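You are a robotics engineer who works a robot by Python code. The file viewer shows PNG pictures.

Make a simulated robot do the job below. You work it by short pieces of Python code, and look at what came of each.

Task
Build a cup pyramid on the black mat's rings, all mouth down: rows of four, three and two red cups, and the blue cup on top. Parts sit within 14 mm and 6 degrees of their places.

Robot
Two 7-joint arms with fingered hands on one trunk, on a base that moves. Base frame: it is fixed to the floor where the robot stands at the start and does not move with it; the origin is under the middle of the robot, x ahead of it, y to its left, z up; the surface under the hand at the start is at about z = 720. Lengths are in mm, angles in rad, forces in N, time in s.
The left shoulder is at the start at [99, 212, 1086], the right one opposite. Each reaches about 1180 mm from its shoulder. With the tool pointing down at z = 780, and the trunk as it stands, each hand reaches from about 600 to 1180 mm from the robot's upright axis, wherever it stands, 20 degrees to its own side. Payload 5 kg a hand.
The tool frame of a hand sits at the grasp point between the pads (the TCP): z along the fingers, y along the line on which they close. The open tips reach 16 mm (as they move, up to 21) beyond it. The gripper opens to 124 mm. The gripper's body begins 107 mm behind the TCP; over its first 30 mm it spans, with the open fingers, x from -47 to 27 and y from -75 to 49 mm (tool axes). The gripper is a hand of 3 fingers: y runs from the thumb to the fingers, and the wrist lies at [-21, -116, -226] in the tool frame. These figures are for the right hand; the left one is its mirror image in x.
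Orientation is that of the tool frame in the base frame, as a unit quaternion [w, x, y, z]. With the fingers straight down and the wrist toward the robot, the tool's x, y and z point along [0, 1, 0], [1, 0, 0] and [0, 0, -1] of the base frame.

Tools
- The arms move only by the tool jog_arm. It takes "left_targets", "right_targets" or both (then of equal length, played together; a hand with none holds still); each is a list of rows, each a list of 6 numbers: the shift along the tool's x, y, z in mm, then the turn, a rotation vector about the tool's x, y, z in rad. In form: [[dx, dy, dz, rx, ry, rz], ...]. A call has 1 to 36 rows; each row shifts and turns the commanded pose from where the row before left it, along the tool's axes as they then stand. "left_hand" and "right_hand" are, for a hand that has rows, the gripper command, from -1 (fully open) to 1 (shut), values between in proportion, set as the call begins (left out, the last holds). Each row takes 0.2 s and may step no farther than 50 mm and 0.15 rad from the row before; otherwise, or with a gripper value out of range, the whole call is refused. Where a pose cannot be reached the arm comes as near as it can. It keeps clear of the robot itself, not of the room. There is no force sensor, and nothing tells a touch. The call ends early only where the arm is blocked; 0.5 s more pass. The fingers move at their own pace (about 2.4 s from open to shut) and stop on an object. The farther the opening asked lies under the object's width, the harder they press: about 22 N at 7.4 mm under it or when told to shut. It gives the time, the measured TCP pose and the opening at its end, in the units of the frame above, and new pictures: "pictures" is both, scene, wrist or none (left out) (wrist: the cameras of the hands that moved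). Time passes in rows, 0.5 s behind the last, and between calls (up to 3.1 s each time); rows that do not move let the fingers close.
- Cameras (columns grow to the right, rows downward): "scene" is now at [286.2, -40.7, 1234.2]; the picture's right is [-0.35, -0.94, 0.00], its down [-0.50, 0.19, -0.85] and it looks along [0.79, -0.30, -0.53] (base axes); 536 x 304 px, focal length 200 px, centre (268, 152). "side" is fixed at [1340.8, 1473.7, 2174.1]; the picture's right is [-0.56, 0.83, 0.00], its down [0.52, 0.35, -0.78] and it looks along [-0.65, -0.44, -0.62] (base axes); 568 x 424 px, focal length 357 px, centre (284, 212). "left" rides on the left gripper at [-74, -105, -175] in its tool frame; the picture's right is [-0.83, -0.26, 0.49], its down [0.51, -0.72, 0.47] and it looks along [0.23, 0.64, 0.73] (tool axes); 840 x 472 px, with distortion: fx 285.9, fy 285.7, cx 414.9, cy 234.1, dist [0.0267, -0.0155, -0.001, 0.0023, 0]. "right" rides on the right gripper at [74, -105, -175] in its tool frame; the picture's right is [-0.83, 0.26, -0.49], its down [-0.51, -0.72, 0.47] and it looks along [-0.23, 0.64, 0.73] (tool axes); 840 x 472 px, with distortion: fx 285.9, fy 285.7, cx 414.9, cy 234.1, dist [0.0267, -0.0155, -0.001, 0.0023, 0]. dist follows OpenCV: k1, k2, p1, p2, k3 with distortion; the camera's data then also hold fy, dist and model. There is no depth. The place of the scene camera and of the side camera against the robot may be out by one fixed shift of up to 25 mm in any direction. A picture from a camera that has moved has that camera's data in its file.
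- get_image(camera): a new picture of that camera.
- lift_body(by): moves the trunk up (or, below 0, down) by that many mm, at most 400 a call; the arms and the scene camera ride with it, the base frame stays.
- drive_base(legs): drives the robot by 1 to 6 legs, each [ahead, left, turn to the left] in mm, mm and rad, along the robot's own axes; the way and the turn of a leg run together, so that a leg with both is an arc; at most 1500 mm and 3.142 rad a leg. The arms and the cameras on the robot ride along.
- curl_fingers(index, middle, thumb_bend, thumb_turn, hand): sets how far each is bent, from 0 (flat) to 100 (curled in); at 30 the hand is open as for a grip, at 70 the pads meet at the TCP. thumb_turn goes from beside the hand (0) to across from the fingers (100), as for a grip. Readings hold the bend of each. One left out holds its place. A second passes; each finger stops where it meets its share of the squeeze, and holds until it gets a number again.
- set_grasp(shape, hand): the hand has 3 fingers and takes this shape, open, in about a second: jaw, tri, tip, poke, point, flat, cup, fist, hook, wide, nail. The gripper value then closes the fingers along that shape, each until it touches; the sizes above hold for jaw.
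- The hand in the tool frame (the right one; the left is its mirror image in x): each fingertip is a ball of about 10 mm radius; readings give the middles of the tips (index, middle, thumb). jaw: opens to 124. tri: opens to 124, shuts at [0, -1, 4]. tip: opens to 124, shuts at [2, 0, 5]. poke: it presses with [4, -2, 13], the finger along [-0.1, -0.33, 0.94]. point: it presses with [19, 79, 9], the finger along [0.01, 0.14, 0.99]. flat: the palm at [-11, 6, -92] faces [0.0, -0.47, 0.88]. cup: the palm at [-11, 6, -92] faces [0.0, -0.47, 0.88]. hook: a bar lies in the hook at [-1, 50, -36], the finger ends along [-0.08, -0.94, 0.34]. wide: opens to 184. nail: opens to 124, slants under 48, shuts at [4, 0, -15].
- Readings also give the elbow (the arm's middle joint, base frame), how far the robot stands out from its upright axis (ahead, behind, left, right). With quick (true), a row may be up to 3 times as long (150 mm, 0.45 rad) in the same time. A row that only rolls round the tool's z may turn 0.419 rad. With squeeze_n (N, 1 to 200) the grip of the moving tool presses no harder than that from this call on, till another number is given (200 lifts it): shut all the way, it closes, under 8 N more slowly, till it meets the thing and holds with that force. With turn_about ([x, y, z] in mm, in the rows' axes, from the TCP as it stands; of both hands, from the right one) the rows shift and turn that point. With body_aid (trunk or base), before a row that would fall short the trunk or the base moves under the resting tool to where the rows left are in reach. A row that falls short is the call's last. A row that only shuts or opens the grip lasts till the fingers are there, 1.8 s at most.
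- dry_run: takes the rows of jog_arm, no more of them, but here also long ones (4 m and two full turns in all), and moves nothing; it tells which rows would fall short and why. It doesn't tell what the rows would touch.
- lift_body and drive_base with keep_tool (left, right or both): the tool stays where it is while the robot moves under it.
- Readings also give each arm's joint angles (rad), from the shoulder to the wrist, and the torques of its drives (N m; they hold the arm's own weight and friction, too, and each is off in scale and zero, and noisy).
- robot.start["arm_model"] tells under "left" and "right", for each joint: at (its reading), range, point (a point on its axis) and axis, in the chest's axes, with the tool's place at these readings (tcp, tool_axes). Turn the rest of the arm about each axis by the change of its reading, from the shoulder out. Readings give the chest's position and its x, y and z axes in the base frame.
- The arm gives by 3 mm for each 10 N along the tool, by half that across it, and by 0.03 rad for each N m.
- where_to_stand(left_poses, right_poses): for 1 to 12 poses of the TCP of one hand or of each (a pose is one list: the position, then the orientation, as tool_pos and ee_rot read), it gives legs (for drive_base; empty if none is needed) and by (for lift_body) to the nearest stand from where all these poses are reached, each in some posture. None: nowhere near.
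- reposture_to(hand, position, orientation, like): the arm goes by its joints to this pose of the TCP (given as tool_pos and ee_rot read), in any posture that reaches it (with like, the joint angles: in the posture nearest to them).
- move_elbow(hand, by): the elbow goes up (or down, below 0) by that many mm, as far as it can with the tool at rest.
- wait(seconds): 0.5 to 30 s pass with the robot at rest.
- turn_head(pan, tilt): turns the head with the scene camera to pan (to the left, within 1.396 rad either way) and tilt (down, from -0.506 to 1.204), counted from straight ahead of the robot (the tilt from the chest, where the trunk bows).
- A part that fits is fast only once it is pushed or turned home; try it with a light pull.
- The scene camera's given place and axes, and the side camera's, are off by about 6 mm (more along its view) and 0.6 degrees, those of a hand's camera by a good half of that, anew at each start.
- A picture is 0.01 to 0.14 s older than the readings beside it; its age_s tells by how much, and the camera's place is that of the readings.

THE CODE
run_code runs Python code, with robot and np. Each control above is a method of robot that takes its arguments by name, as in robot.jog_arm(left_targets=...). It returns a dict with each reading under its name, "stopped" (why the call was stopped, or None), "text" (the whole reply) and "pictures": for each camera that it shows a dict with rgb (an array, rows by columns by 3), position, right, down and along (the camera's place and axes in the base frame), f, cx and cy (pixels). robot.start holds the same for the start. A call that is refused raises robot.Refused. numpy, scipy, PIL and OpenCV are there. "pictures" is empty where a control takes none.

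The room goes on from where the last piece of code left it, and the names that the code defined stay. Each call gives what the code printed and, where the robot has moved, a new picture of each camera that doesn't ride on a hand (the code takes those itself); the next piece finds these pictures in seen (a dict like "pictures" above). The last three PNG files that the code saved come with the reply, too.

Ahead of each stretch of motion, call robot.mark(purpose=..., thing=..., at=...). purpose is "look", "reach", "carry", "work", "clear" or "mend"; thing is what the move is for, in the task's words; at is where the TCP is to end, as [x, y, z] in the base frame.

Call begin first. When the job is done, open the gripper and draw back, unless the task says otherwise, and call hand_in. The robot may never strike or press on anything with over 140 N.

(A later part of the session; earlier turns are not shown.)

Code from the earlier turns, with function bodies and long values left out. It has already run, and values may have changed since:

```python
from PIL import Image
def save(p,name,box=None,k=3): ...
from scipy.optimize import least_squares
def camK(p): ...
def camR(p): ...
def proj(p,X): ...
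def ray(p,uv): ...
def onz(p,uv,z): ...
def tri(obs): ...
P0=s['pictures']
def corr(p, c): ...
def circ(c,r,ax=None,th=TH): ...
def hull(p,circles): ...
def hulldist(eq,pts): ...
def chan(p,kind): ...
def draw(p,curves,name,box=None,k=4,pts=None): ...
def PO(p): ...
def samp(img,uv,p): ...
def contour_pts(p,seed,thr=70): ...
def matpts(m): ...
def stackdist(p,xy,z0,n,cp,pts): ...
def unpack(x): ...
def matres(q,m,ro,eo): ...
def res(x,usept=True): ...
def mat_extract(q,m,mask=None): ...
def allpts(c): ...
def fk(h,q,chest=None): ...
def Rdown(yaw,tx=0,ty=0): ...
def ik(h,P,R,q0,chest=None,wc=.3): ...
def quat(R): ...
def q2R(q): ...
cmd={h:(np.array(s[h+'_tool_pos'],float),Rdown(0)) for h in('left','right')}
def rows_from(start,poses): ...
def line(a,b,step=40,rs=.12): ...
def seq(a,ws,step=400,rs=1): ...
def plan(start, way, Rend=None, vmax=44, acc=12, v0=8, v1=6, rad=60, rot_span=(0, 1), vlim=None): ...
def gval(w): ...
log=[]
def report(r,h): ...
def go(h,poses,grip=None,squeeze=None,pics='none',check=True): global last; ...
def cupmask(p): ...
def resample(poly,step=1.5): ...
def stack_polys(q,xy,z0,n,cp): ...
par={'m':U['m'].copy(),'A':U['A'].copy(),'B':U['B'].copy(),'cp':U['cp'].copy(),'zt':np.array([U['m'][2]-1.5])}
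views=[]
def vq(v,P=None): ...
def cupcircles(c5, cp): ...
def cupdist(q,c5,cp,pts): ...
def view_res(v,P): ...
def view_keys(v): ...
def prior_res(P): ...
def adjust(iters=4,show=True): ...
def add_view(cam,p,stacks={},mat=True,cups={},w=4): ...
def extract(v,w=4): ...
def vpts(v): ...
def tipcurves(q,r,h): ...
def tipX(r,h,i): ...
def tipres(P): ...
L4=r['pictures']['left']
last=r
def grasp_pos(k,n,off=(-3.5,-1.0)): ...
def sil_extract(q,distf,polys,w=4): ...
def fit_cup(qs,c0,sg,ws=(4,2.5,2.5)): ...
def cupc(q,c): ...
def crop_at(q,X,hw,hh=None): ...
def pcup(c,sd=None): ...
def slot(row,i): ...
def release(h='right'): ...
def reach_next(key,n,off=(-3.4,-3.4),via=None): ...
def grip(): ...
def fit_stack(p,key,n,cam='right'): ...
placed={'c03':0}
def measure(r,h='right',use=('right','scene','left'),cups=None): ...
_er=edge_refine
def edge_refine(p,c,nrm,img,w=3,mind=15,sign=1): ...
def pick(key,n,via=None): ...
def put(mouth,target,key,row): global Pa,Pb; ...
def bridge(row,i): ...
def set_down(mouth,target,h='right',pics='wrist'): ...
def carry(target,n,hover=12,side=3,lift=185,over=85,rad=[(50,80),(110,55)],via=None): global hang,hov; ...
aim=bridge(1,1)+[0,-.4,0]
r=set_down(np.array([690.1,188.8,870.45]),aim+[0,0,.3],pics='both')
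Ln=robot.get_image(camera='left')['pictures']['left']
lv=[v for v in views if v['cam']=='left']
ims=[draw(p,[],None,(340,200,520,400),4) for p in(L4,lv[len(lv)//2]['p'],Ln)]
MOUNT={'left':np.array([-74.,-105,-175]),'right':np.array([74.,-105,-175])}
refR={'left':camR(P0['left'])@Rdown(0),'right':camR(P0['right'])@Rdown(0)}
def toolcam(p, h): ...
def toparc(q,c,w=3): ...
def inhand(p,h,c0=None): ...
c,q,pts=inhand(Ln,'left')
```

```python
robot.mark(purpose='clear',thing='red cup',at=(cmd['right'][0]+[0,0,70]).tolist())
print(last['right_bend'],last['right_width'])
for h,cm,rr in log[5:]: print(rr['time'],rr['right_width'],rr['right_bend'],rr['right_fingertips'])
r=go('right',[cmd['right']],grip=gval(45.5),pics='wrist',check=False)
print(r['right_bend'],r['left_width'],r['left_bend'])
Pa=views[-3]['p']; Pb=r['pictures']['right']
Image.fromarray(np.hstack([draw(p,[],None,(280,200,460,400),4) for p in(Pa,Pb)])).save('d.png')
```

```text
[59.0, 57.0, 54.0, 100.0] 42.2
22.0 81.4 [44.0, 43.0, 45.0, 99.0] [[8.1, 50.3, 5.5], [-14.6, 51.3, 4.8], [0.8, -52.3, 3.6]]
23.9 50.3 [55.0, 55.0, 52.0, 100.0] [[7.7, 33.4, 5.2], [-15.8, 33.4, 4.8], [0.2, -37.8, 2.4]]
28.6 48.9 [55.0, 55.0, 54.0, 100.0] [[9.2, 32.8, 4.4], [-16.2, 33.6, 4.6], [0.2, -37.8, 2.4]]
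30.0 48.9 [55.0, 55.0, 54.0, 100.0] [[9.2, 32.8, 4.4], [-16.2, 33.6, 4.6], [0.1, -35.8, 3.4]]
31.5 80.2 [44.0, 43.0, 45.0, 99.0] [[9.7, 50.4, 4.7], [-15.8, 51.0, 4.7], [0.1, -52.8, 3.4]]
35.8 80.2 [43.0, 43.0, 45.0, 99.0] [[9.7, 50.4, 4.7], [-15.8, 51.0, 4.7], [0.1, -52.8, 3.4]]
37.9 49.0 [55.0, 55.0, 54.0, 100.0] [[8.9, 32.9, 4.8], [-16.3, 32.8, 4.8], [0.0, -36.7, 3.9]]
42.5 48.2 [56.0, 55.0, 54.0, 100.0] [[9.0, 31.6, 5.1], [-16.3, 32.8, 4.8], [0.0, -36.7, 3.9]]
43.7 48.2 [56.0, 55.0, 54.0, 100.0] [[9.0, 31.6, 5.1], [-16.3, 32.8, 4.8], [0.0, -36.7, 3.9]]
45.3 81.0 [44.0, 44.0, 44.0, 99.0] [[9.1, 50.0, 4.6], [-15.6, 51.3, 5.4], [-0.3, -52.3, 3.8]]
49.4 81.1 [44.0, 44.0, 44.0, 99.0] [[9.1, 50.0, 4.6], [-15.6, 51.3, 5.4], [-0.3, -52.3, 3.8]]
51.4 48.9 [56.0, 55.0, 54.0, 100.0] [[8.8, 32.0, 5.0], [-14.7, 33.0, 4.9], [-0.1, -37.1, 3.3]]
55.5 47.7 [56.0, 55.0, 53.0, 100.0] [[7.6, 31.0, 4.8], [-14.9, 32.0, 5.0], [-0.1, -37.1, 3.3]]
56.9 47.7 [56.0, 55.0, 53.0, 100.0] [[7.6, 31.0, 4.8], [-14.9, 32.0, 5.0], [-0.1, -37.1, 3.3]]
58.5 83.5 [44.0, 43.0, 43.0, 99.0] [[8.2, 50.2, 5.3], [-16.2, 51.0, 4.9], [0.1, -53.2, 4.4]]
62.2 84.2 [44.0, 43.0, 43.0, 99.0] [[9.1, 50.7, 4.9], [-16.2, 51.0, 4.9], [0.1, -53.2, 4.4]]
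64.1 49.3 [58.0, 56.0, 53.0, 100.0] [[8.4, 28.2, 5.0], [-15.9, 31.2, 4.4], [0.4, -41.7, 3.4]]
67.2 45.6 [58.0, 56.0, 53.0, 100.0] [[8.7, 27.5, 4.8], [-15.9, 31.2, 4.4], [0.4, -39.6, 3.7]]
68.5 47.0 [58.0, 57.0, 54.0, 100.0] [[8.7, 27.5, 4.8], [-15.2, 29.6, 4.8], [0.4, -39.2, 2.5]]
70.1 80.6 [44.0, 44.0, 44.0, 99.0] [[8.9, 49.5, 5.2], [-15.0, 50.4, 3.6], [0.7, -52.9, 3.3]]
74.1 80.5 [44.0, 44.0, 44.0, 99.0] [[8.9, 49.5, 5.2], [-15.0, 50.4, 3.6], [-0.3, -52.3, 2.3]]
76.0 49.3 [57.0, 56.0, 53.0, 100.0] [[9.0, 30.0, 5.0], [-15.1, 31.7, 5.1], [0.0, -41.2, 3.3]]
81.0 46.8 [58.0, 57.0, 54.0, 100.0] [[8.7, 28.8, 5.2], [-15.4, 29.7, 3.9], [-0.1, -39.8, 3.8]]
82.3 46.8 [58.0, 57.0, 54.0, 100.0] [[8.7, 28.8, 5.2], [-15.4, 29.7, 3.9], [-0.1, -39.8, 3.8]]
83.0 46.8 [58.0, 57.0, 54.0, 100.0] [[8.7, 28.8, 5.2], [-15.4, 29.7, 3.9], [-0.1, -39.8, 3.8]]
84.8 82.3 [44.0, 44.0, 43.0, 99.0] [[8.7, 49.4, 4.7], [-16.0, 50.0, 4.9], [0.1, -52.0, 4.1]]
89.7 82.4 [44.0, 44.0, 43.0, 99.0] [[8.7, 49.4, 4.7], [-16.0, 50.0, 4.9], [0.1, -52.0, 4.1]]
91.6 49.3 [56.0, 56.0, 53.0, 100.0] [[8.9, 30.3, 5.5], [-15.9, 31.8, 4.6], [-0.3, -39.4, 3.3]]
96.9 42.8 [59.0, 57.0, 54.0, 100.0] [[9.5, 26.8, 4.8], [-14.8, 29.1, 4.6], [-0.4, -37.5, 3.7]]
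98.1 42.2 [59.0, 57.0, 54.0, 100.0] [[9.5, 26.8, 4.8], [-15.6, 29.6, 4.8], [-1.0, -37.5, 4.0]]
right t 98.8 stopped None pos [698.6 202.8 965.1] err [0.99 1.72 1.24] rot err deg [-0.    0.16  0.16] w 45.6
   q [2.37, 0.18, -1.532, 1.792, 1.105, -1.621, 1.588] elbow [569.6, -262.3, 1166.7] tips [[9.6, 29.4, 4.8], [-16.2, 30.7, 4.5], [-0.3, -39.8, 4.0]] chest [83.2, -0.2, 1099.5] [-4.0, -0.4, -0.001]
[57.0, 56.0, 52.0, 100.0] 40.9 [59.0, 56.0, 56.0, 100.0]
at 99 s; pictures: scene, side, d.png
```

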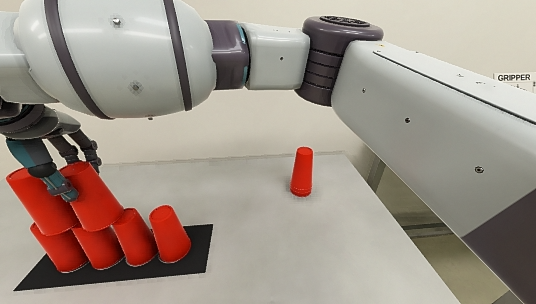

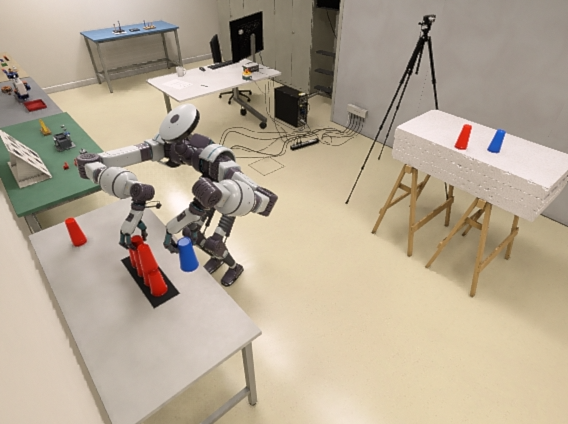

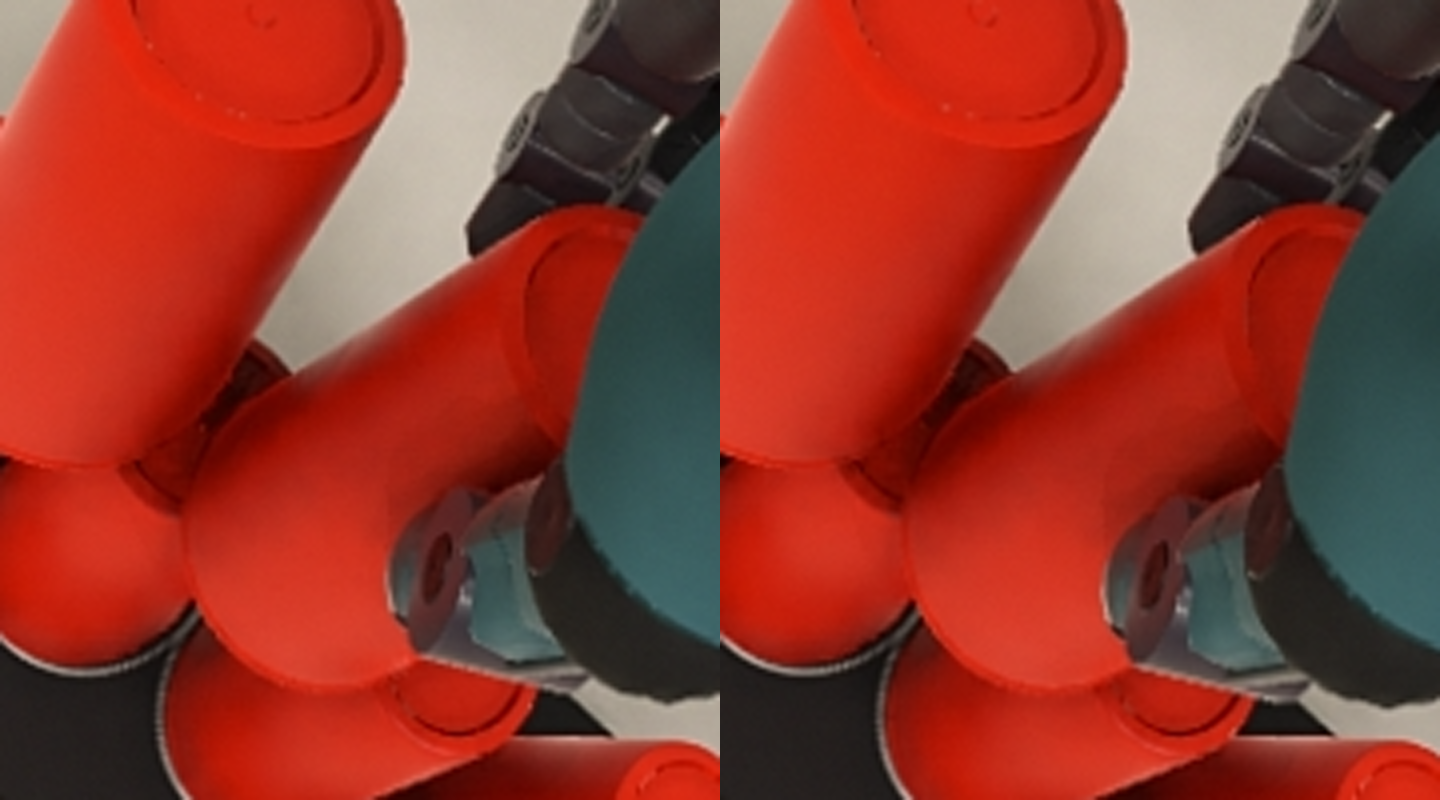

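```python
r=robot.jog_arm(left_targets=[[0]*6],right_targets=[[0]*6],left_hand=gval(44.5),right_hand=gval(82),squeeze_n=8,pictures='wrist')
last=r; log.append(('both',None,r)); report(r,'left'); report(r,'right'); print(r['left_bend'])
par['c11']=np.array([693.3,195.7]); placed['c11']=1
c,q,pts=inhand(r['pictures']['left'],'left'); print(pcup(c))
Image.fromarray(np.hstack([draw(q,cupc(q,c),None,(340,200,520,400),4,pts),draw(r['pictures']['right'],[],None,(280,200,460,400),4)])).save('e.png')
```

```text
left t 99.9 stopped None pos [ 725.   598.8 1190.6] err [ 0.  -1.2  0.6] rot err deg [0. 0. 0.] w 43.2
   q [2.424, 1.22, -1.108, 1.279, 1.724, -1.648, -0.382] elbow [286.4, 652.3, 1148.1] tips [[-9.1, 27.7, 5.4], [14.9, 32.5, 4.9], [0.1, -37.1, 4.0]] chest [83.2, -0.2, 1099.5] [-4.0, -0.4, -0.001]
right t 99.9 stopped None pos [698.7 202.8 964.7] err [1.09 1.72 0.84] rot err deg [-0.    0.16  0.16] w 84.3
   q [2.37, 0.18, -1.532, 1.792, 1.105, -1.621, 1.588] elbow [569.6, -262.3, 1166.7] tips [[8.8, 51.8, 5.1], [-15.8, 49.9, 4.7], [0.0, -52.5, 4.3]] chest [83.2, -0.2, 1099.5] [-4.0, -0.4, -0.001]
[58.0, 55.0, 54.0, 100.0]
mouth [  -4.61   -1.63 -111.58] lean deg [1.92 5.02]
at 100 s; pictures: scene, side, e.png
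```

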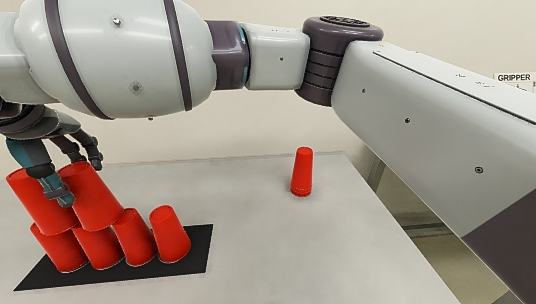

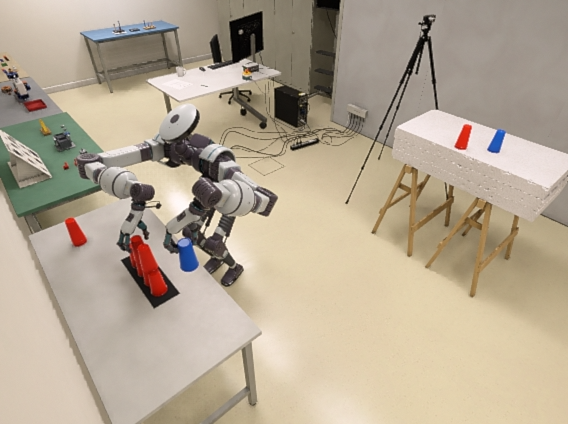

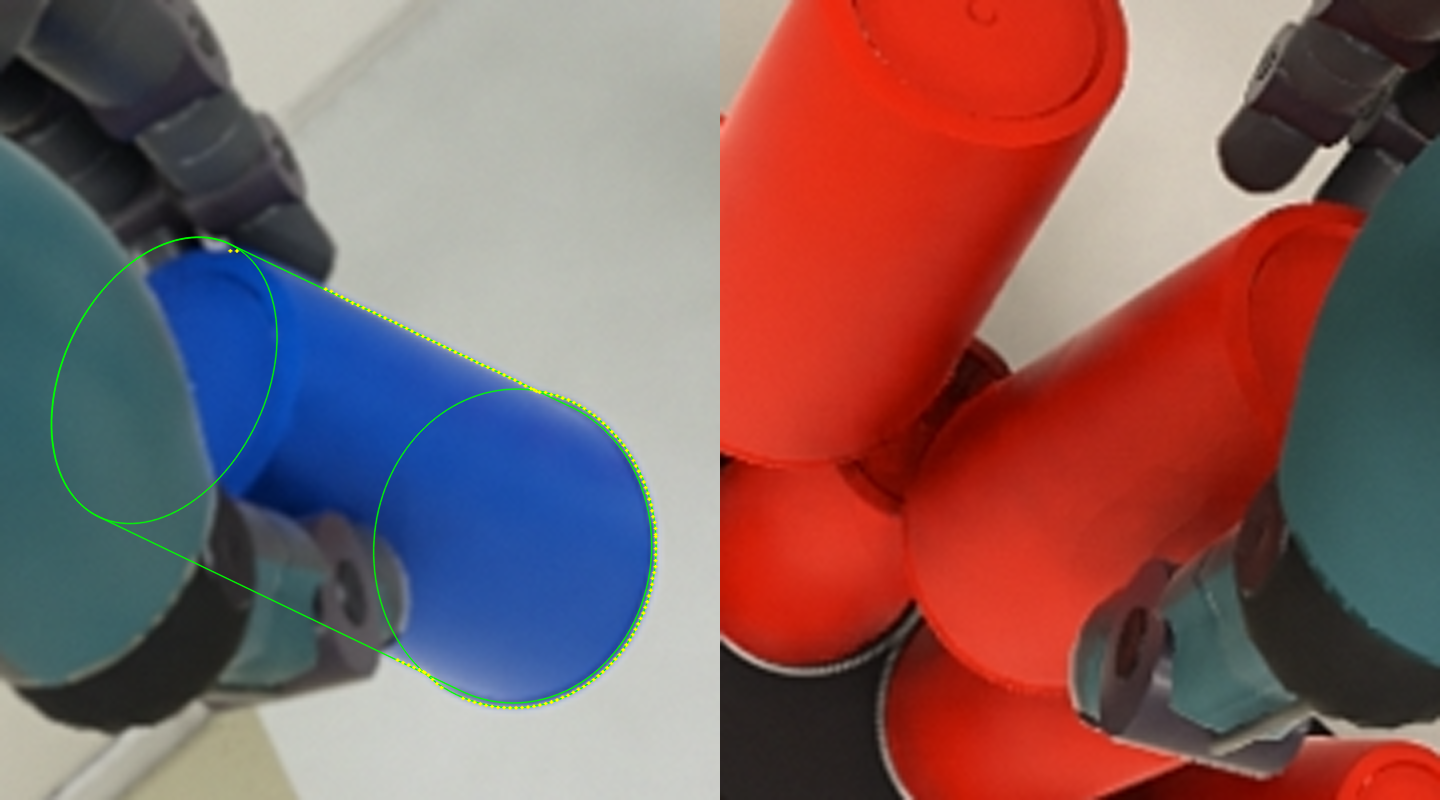

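```python
Lm=r['pictures']['left']
for c0 in([-3,3,-116,0,0.03],[-3,0,-118,0,0.05]):
    c,q,pts=inhand(Lm,'left',np.array(c0,float)); print(pcup(c),len(pts))
Lm2=robot.get_image(camera='left'); print(Lm2['text'][:300]); Lm2=Lm2['pictures']['left']
c2,q,pts2=inhand(Lm2,'left',c); print(pcup(c2))
tips=[proj(q,circ(Rdown(0)@t,10,Rdown(0)@t-q['position'])) for t in np.array(last['left_fingertips'])]
Image.fromarray(np.hstack([draw(Ln,[],None,(350,220,520,400),5),draw(q,cupc(q,c2)+tips,None,(350,220,520,400),5,pts2)])).save('f.png')
```

```text
mouth [  -4.12   -1.19 -111.62] lean deg [-0.73  2.91] 156
mouth [  -4.12   -1.19 -111.64] lean deg [-0.69  2.94] 156
taken
mouth [  -4.14   -1.2  -111.5 ] lean deg [-0.77  2.89]
at 100 s; pictures: f.png
```

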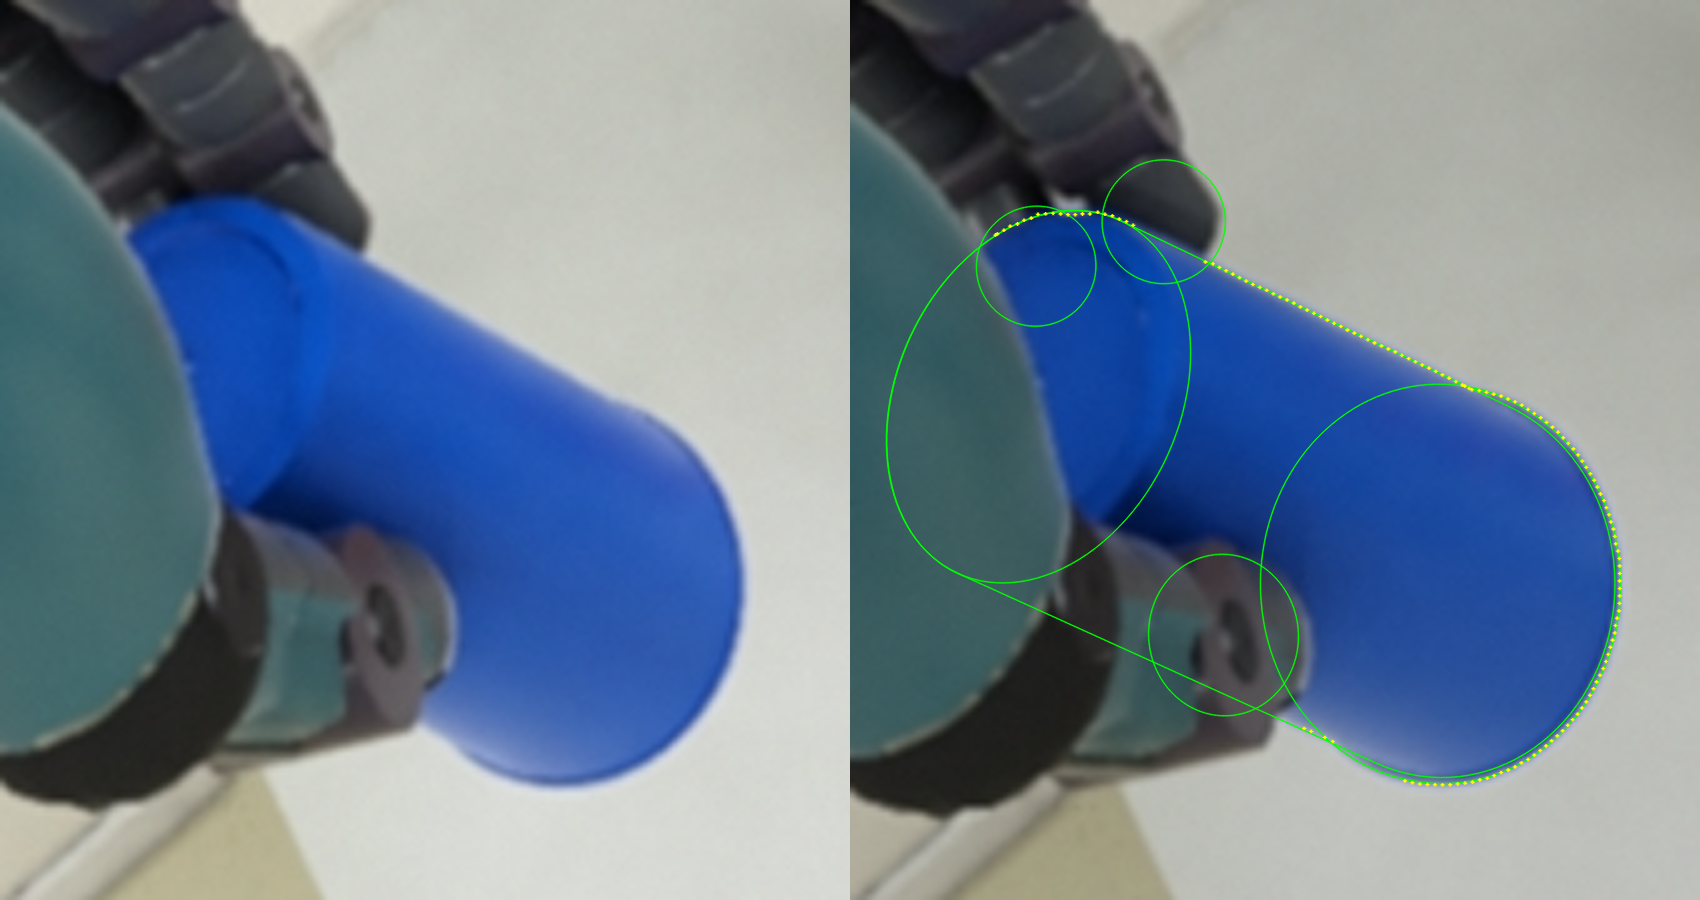

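```python
robot.mark(purpose='mend',thing='blue cup',at=cmd['left'][0].tolist())
r=robot.curl_fingers(index=59,middle=58,thumb_bend=56,hand='left'); last=r; log.append(('left',None,r)); report(r,'left'); print(r['left_bend'],r['left_shape'])
cb=c2
def blue(p=None,name=None):
    global cb
    p=p or robot.get_image(camera='left')['pictures']['left']
    cb,q,pts=inhand(p,'left',cb); print('blue in hand',pcup(cb),len(pts),last['left_width'],last['left_bend'],last['left_fingertips'])
    if name:
        tips=[proj(q,circ(Rdown(0)@t,10,Rdown(0)@t-q['position'])) for t in np.array(last['left_fingertips'])]
        draw(q,cupc(q,cb)+tips,name,(350,220,520,400),5,pts)
blue(name='g.png')
```

```text
left t 100.9 stopped None pos [ 725.   598.8 1190.6] err [ 0.  -1.2  0.6] rot err deg [0. 0. 0.] w 47.0
   q [2.424, 1.22, -1.108, 1.279, 1.724, -1.648, -0.382] elbow [286.4, 652.3, 1148.1] tips [[-8.0, 28.5, 5.0], [15.9, 31.4, 5.6], [-1.0, -32.6, 3.2]] chest [83.2, -0.2, 1099.5] [-4.0, -0.4, -0.001]
[58.0, 55.0, 55.0, 100.0] fingers
blue in hand mouth [  -4.75   -2.99 -113.29] lean deg [0.85 4.02] 163 47.0 [58.0, 55.0, 55.0, 100.0] [[-8.0, 28.5, 5.0], [15.9, 31.4, 5.6], [-1.0, -32.6, 3.2]]
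at 101 s; pictures: scene, side, g.png
```

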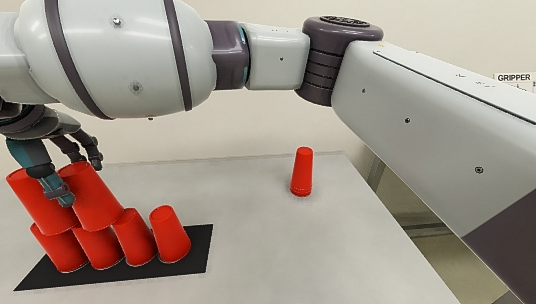

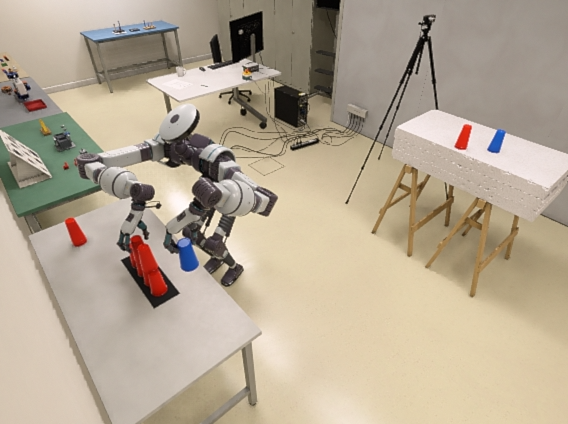

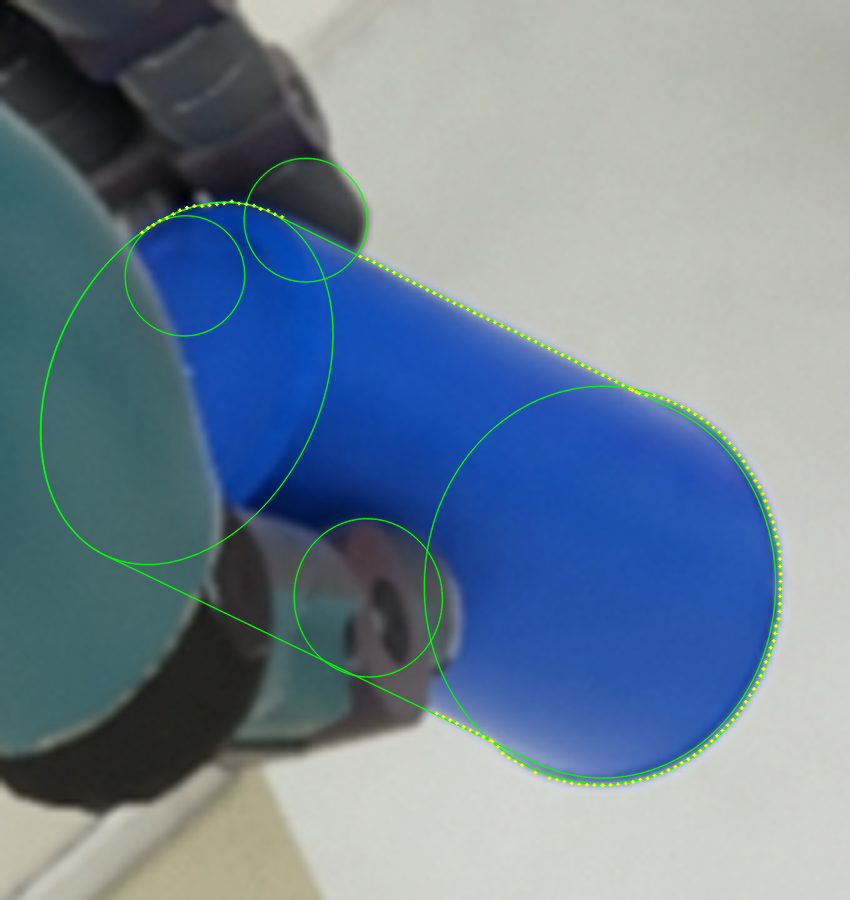

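```python
r=robot.wait(seconds=1.0); last=r; print(r['time']); blue(name='g.png')
```

```text
101.9
blue in hand mouth [  -4.3    -0.71 -112.95] lean deg [0.15 3.05] 166 46.8 [58.0, 56.0, 56.0, 100.0] [[-9.2, 26.7, 4.7], [15.8, 30.5, 5.6], [0.2, -34.2, 3.9]]
at 102 s; pictures: scene, side, g.png
```

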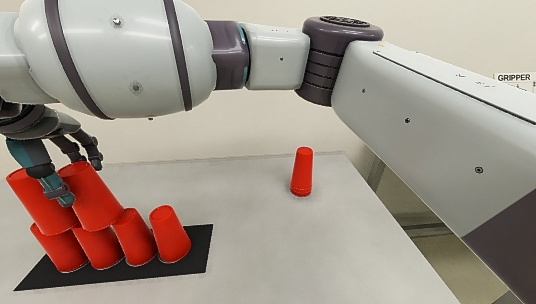

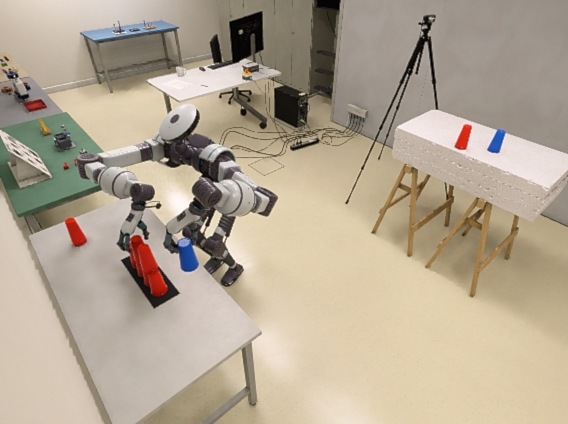

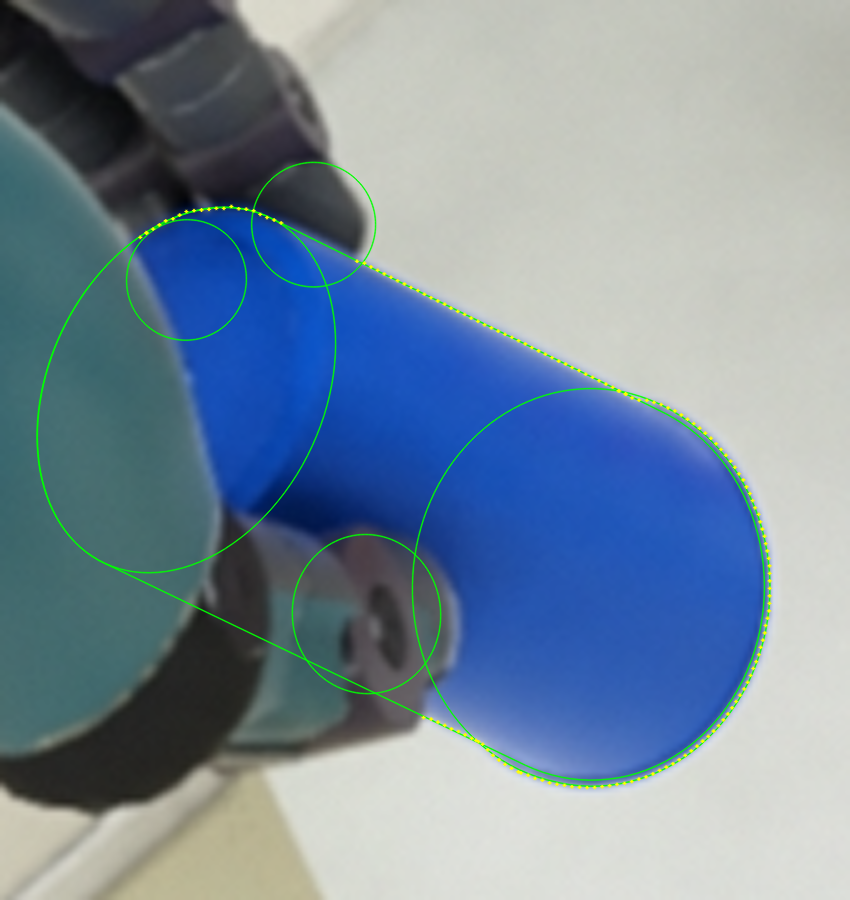

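```python
r=reach_next('B2',3,off=(-3.3,-2.8)); Rc=r['pictures']['right']; Sc=r['pictures']['scene']
xy,npt,md=fit_stack(Rc,'B2',3); print('stack',xy,npt,md,'expected',par['B2'])
Lc=robot.get_image(camera='left')['pictures']['left']; blue(Lc,'g.png')
vv=[add_view('scene',Sc,{},True,dict(placed)),add_view('left',Lc,{},True,dict(placed))]; adjust(2,False); [extract(v,2.5) for v in vv]; adjust(2,False)
print({k:(par[k],par[k]-slot(int(k[1]),int(k[2]))[:2]) for k in placed})
save(Rc,'b.png',(240,150,560,450),2); save(Lc,'c.png',(480,0,840,340),3)
```

```text
20
right t 106.3 stopped None pos [ 745.3 -337.3  857.2] err [-0.09  0.68 -1.08] rot err deg [-0.    0.16  0.16] w 84.2
   q [2.149, 1.223, -1.517, 2.021, 1.066, -1.147, 0.899] elbow [292.7, -649.4, 1080.3] tips [[8.8, 51.8, 5.1], [-15.8, 49.9, 4.7], [0.0, -52.5, 4.3]] chest [82.0, 1.2, 1099.2] [-4.0, -0.4, -0.001]
stack [ 743.08 -340.6 ] 108 0.13725771630782901 expected [ 742.59 -341.28]
blue in hand mouth [  -4.31   -0.59 -112.92] lean deg [0.14 3.03] 164 46.8 [58.0, 56.0, 56.0, 100.0] [[-9.2, 26.7, 4.7], [15.8, 30.5, 5.6], [0.2, -34.2, 3.9]]
{'c03': (array([726.24, 311.93]), array([0.63, 0.72])), 'c02': (array([703.64, 235.02]), array([-0.25,  1.84])), 'c01': (array([681.08, 155.04]), array([-1.09, -0.11])), 'c00': (array([660.09,  77.02]), array([-0.36, -0.09])), 'c12': (array([713.51, 273.71]), array([-1.24,  1.51])), 'c11': (array([694.09, 196.12]), array([1.06, 1.95]))}
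at 106 s; pictures: scene, side, g.png, b.png, c.png
```

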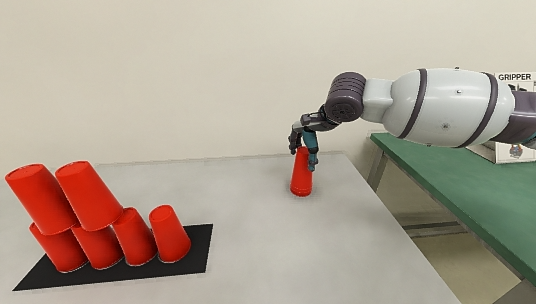

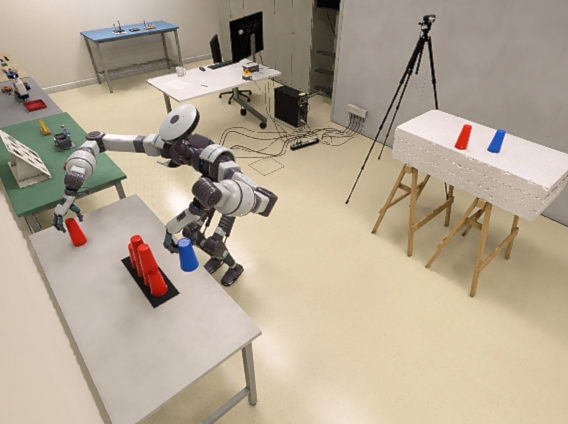

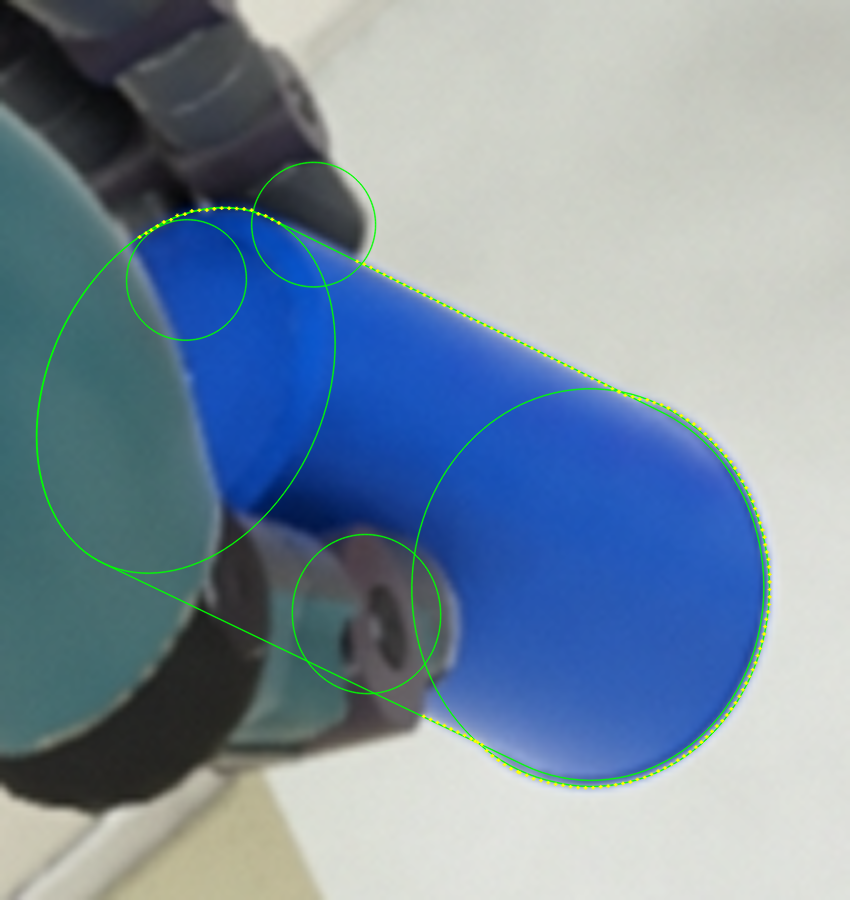

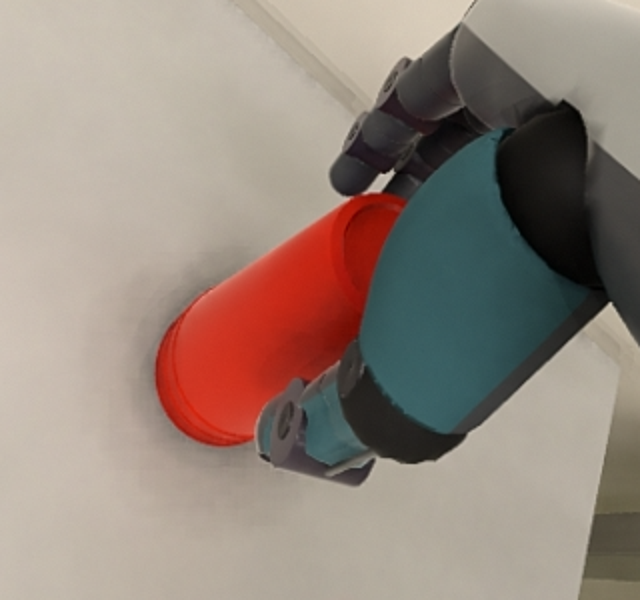

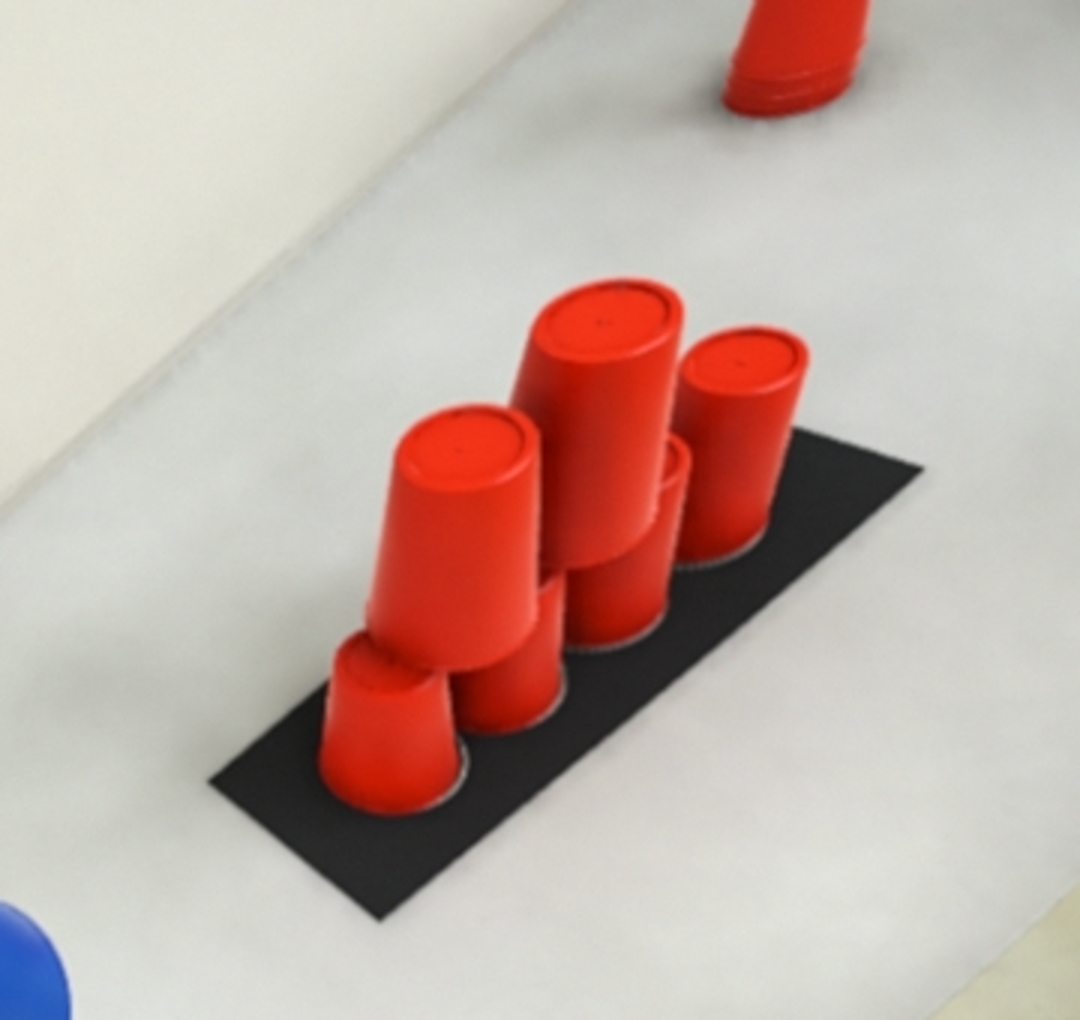

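```python
r=grip(); Rd=r['pictures']['right']; xy2,npt,md=fit_stack(Rd,'B2',3); print('stack after grip',xy2,npt,md); par['B2']=xy2
blue()
assert cb[2]>-116
OFF=np.array([-3.5,-3.5,0])
r=carry(bridge(1,0),3)
c=measure(r); print('aim',bridge(1,0)); blue()
```

```text
right t 108.2 stopped None pos [ 745.2 -337.   857.5] err [-0.19  0.98 -0.78] rot err deg [-0.    0.16  0.16] w 50.5
   q [2.149, 1.223, -1.517, 2.023, 1.066, -1.148, 0.899] elbow [292.7, -649.4, 1080.3] tips [[8.9, 31.0, 5.4], [-16.1, 31.8, 5.5], [0.3, -42.4, 4.3]] chest [81.9, 1.3, 1099.2] [-4.0, -0.4, -0.001]
stack after grip [ 739.7  -340.35] 111 0.21290795697825615
blue in hand mouth [  -4.31   -0.61 -113.16] lean deg [0.23 3.07] 160 46.8 [58.0, 56.0, 56.0, 100.0] [[-9.2, 26.7, 4.7], [15.8, 30.5, 5.6], [0.2, -34.2, 3.9]]
22
right t 113.1 stopped None pos [676.3 117.7 975.8] err [ 3.02  1.06 -0.22] rot err deg [-0.    0.16  0.16] w 47.4
   q [2.374, 0.36, -1.504, 1.981, 1.126, -1.646, 1.587] elbow [552.0, -347.3, 1171.8] tips [[8.7, 30.0, 5.4], [-15.9, 30.9, 4.7], [1.8, -38.9, 4.1]] chest [81.7, 0.2, 1100.5] [-4.0, -0.4, -0.001]
expected [669.78 113.14 870.1 ] 
hand cam mouth [675.71 109.83 870.19] lean deg [-0.14 -0.21] +- [2.19 1.48 1.01] [0.79 0.5 ]
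all mouth [670.68 113.82 868.62] lean deg [ 0.11 -0.91] +- [0.37 0.37 0.3 ] [0.21 0.25] [44, 36, 59] [553, 311, 370]
{'c03': array([726.19, 311.93]), 'c02': array([703.6 , 235.01]), 'c01': array([681.03, 155.05]), 'c00': array([660.01,  76.97]), 'c12': array([713.41, 273.69]), 'c11': array([693.9 , 195.87])} H 134.98790312260212 matz 723.0973684121382
aim [670.52 116.01 858.09]
blue in hand mouth [  -4.47   -0.65 -112.86] lean deg [0.13 2.97] 158 46.8 [58.0, 56.0, 56.0, 100.0] [[-9.2, 26.7, 4.7], [15.8, 30.5, 5.6], [0.2, -34.2, 3.9]]
at 113 s; pictures: scene, side, a.png, b.png, c.png
```

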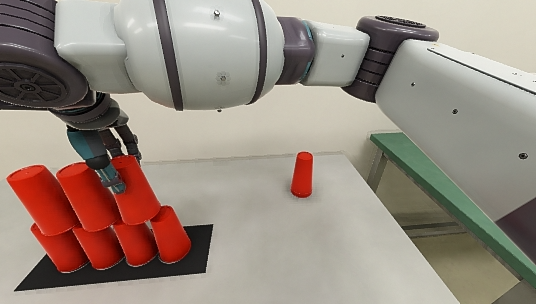

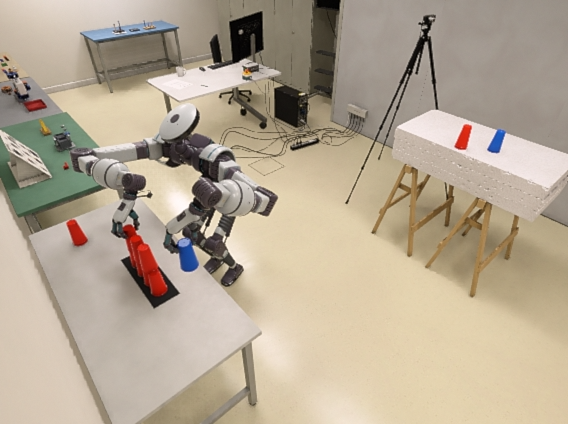

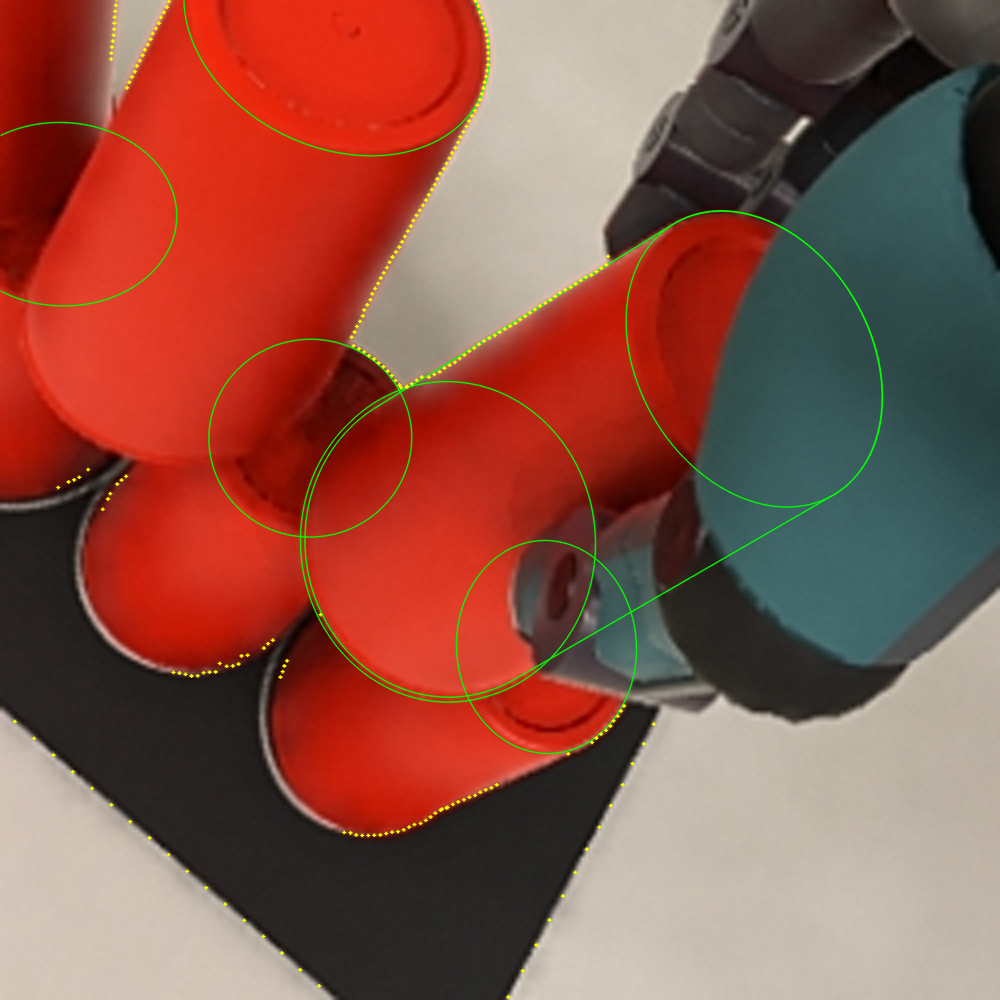

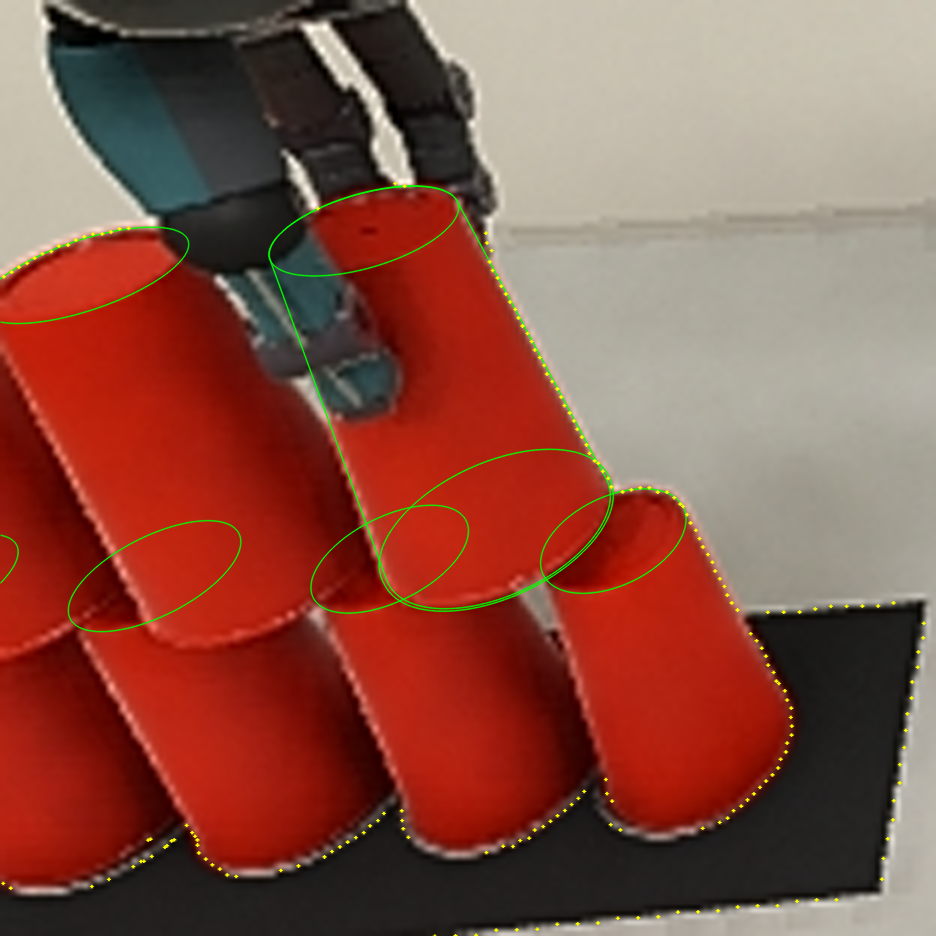

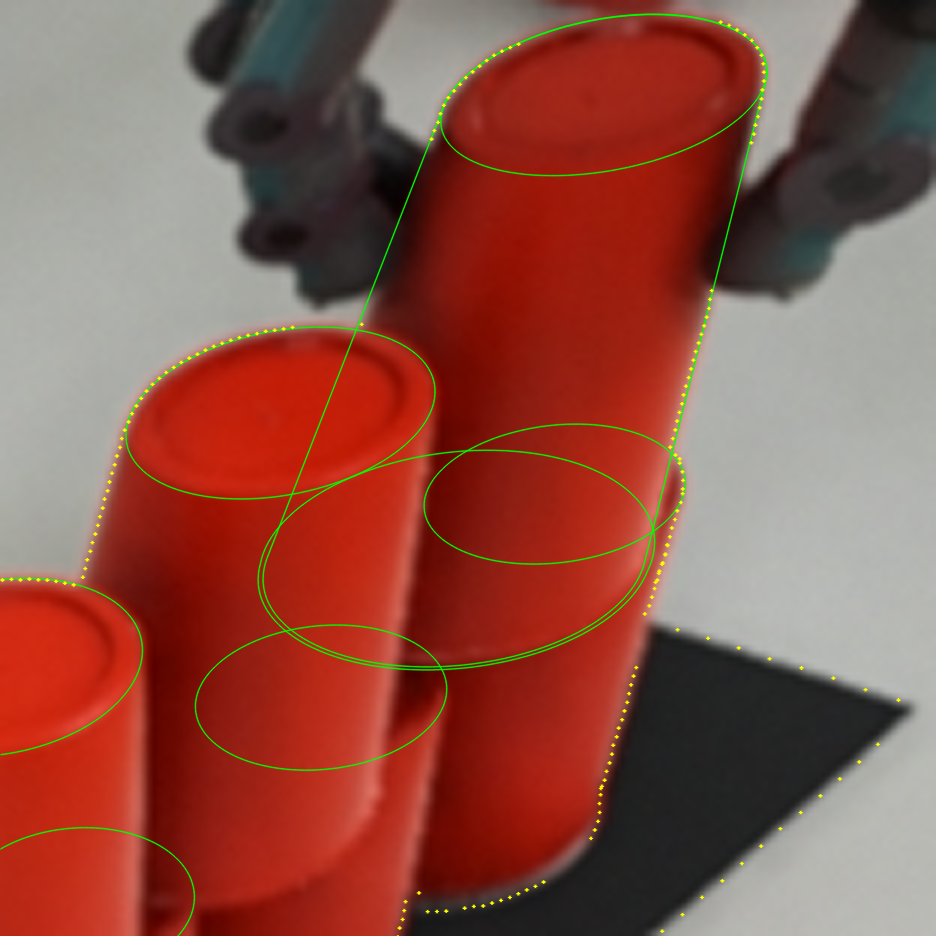

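```python
r=put(c[:3],bridge(1,0)+[0,0,.3],'c10',1)
blue()
pick('B2',2)
blue()
```

```text
shift [ -0.16   2.19 -10.24]
right t 113.9 stopped None pos [675.7 120.6 964.5] err [ 2.58  1.77 -1.29] rot err deg [-0.    0.16  0.16] w 47.4
   q [2.361, 0.354, -1.513, 1.981, 1.11, -1.642, 1.593] elbow [554.4, -341.8, 1163.3] tips [[8.7, 30.0, 5.4], [-15.9, 30.9, 4.7], [1.8, -38.9, 4.1]] chest [81.6, 0.1, 1100.5] [-4.0, -0.4, -0.001]
right t 115.5 stopped None pos [675.6 120.6 964.7] err [ 2.48  1.77 -1.09] rot err deg [-0.    0.16  0.16] w 82.6
   q [2.361, 0.354, -1.513, 1.981, 1.11, -1.642, 1.593] elbow [554.4, -341.8, 1163.3] tips [[9.2, 50.0, 5.0], [-15.9, 50.4, 4.2], [0.8, -52.7, 3.7]] chest [81.6, 0.1, 1100.5] [-4.0, -0.4, -0.001]
blue in hand mouth [  -4.49   -0.64 -112.76] lean deg [0.09 2.95] 163 46.8 [58.0, 56.0, 56.0, 100.0] [[-9.2, 26.7, 4.7], [15.8, 30.5, 5.6], [0.2, -34.2, 3.9]]
19
right t 119.8 stopped None pos [ 741.3 -339.3  842.4] err [-1.2  -2.25 -0.86] rot err deg [-0.    0.16  0.16] w 82.2
   q [2.143, 1.232, -1.534, 2.028, 1.049, -1.127, 0.909] elbow [290.9, -649.3, 1075.1] tips [[9.2, 50.0, 5.0], [-15.9, 50.4, 4.2], [-0.2, -52.0, 4.3]] chest [83.6, -0.3, 1095.5] [-4.0, -0.4, -0.001]
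stack [ 740.66 -341.22] 118 0.1646552834628423 expected [ 739.7  -340.35]
{'c03': (array([726.17, 311.92]), array([0.52, 0.73])), 'c02': (array([703.57, 235.02]), array([-0.34,  1.85])), 'c01': (array([681. , 155.1]), array([-1.17, -0.03])), 'c00': (array([659.98,  77.01]), array([-0.45, -0.09])), 'c12': (array([713.38, 273.69]), array([-1.4 ,  1.51])), 'c11': (array([693.86, 195.9 ]), array([0.83, 1.75])), 'c10': (array([671.02, 114.99]), array([-0.28, -1.13]))}
right t 121.8 stopped None pos [ 741.1 -339.4  842.4] err [-1.4  -2.35 -0.86] rot err deg [-0.    0.16  0.16] w 49.2
   q [2.142, 1.232, -1.534, 2.028, 1.049, -1.127, 0.909] elbow [290.9, -649.3, 1075.1] tips [[9.7, 31.6, 5.0], [-16.1, 31.2, 5.6], [-0.5, -38.4, 3.8]] chest [83.5, -0.5, 1095.5] [-4.0, -0.4, -0.001]
stack after grip [ 739.42 -341.05] 94 0.1567438529324079
blue in hand mouth [  -4.53   -0.54 -113.  ] lean deg [0.2  2.98] 162 46.8 [58.0, 56.0, 56.0, 100.0] [[-9.2, 26.7, 4.7], [15.8, 30.5, 5.6], [0.2, -34.2, 3.9]]
at 122 s; pictures: scene, side, a.png, b.png, c.png
```

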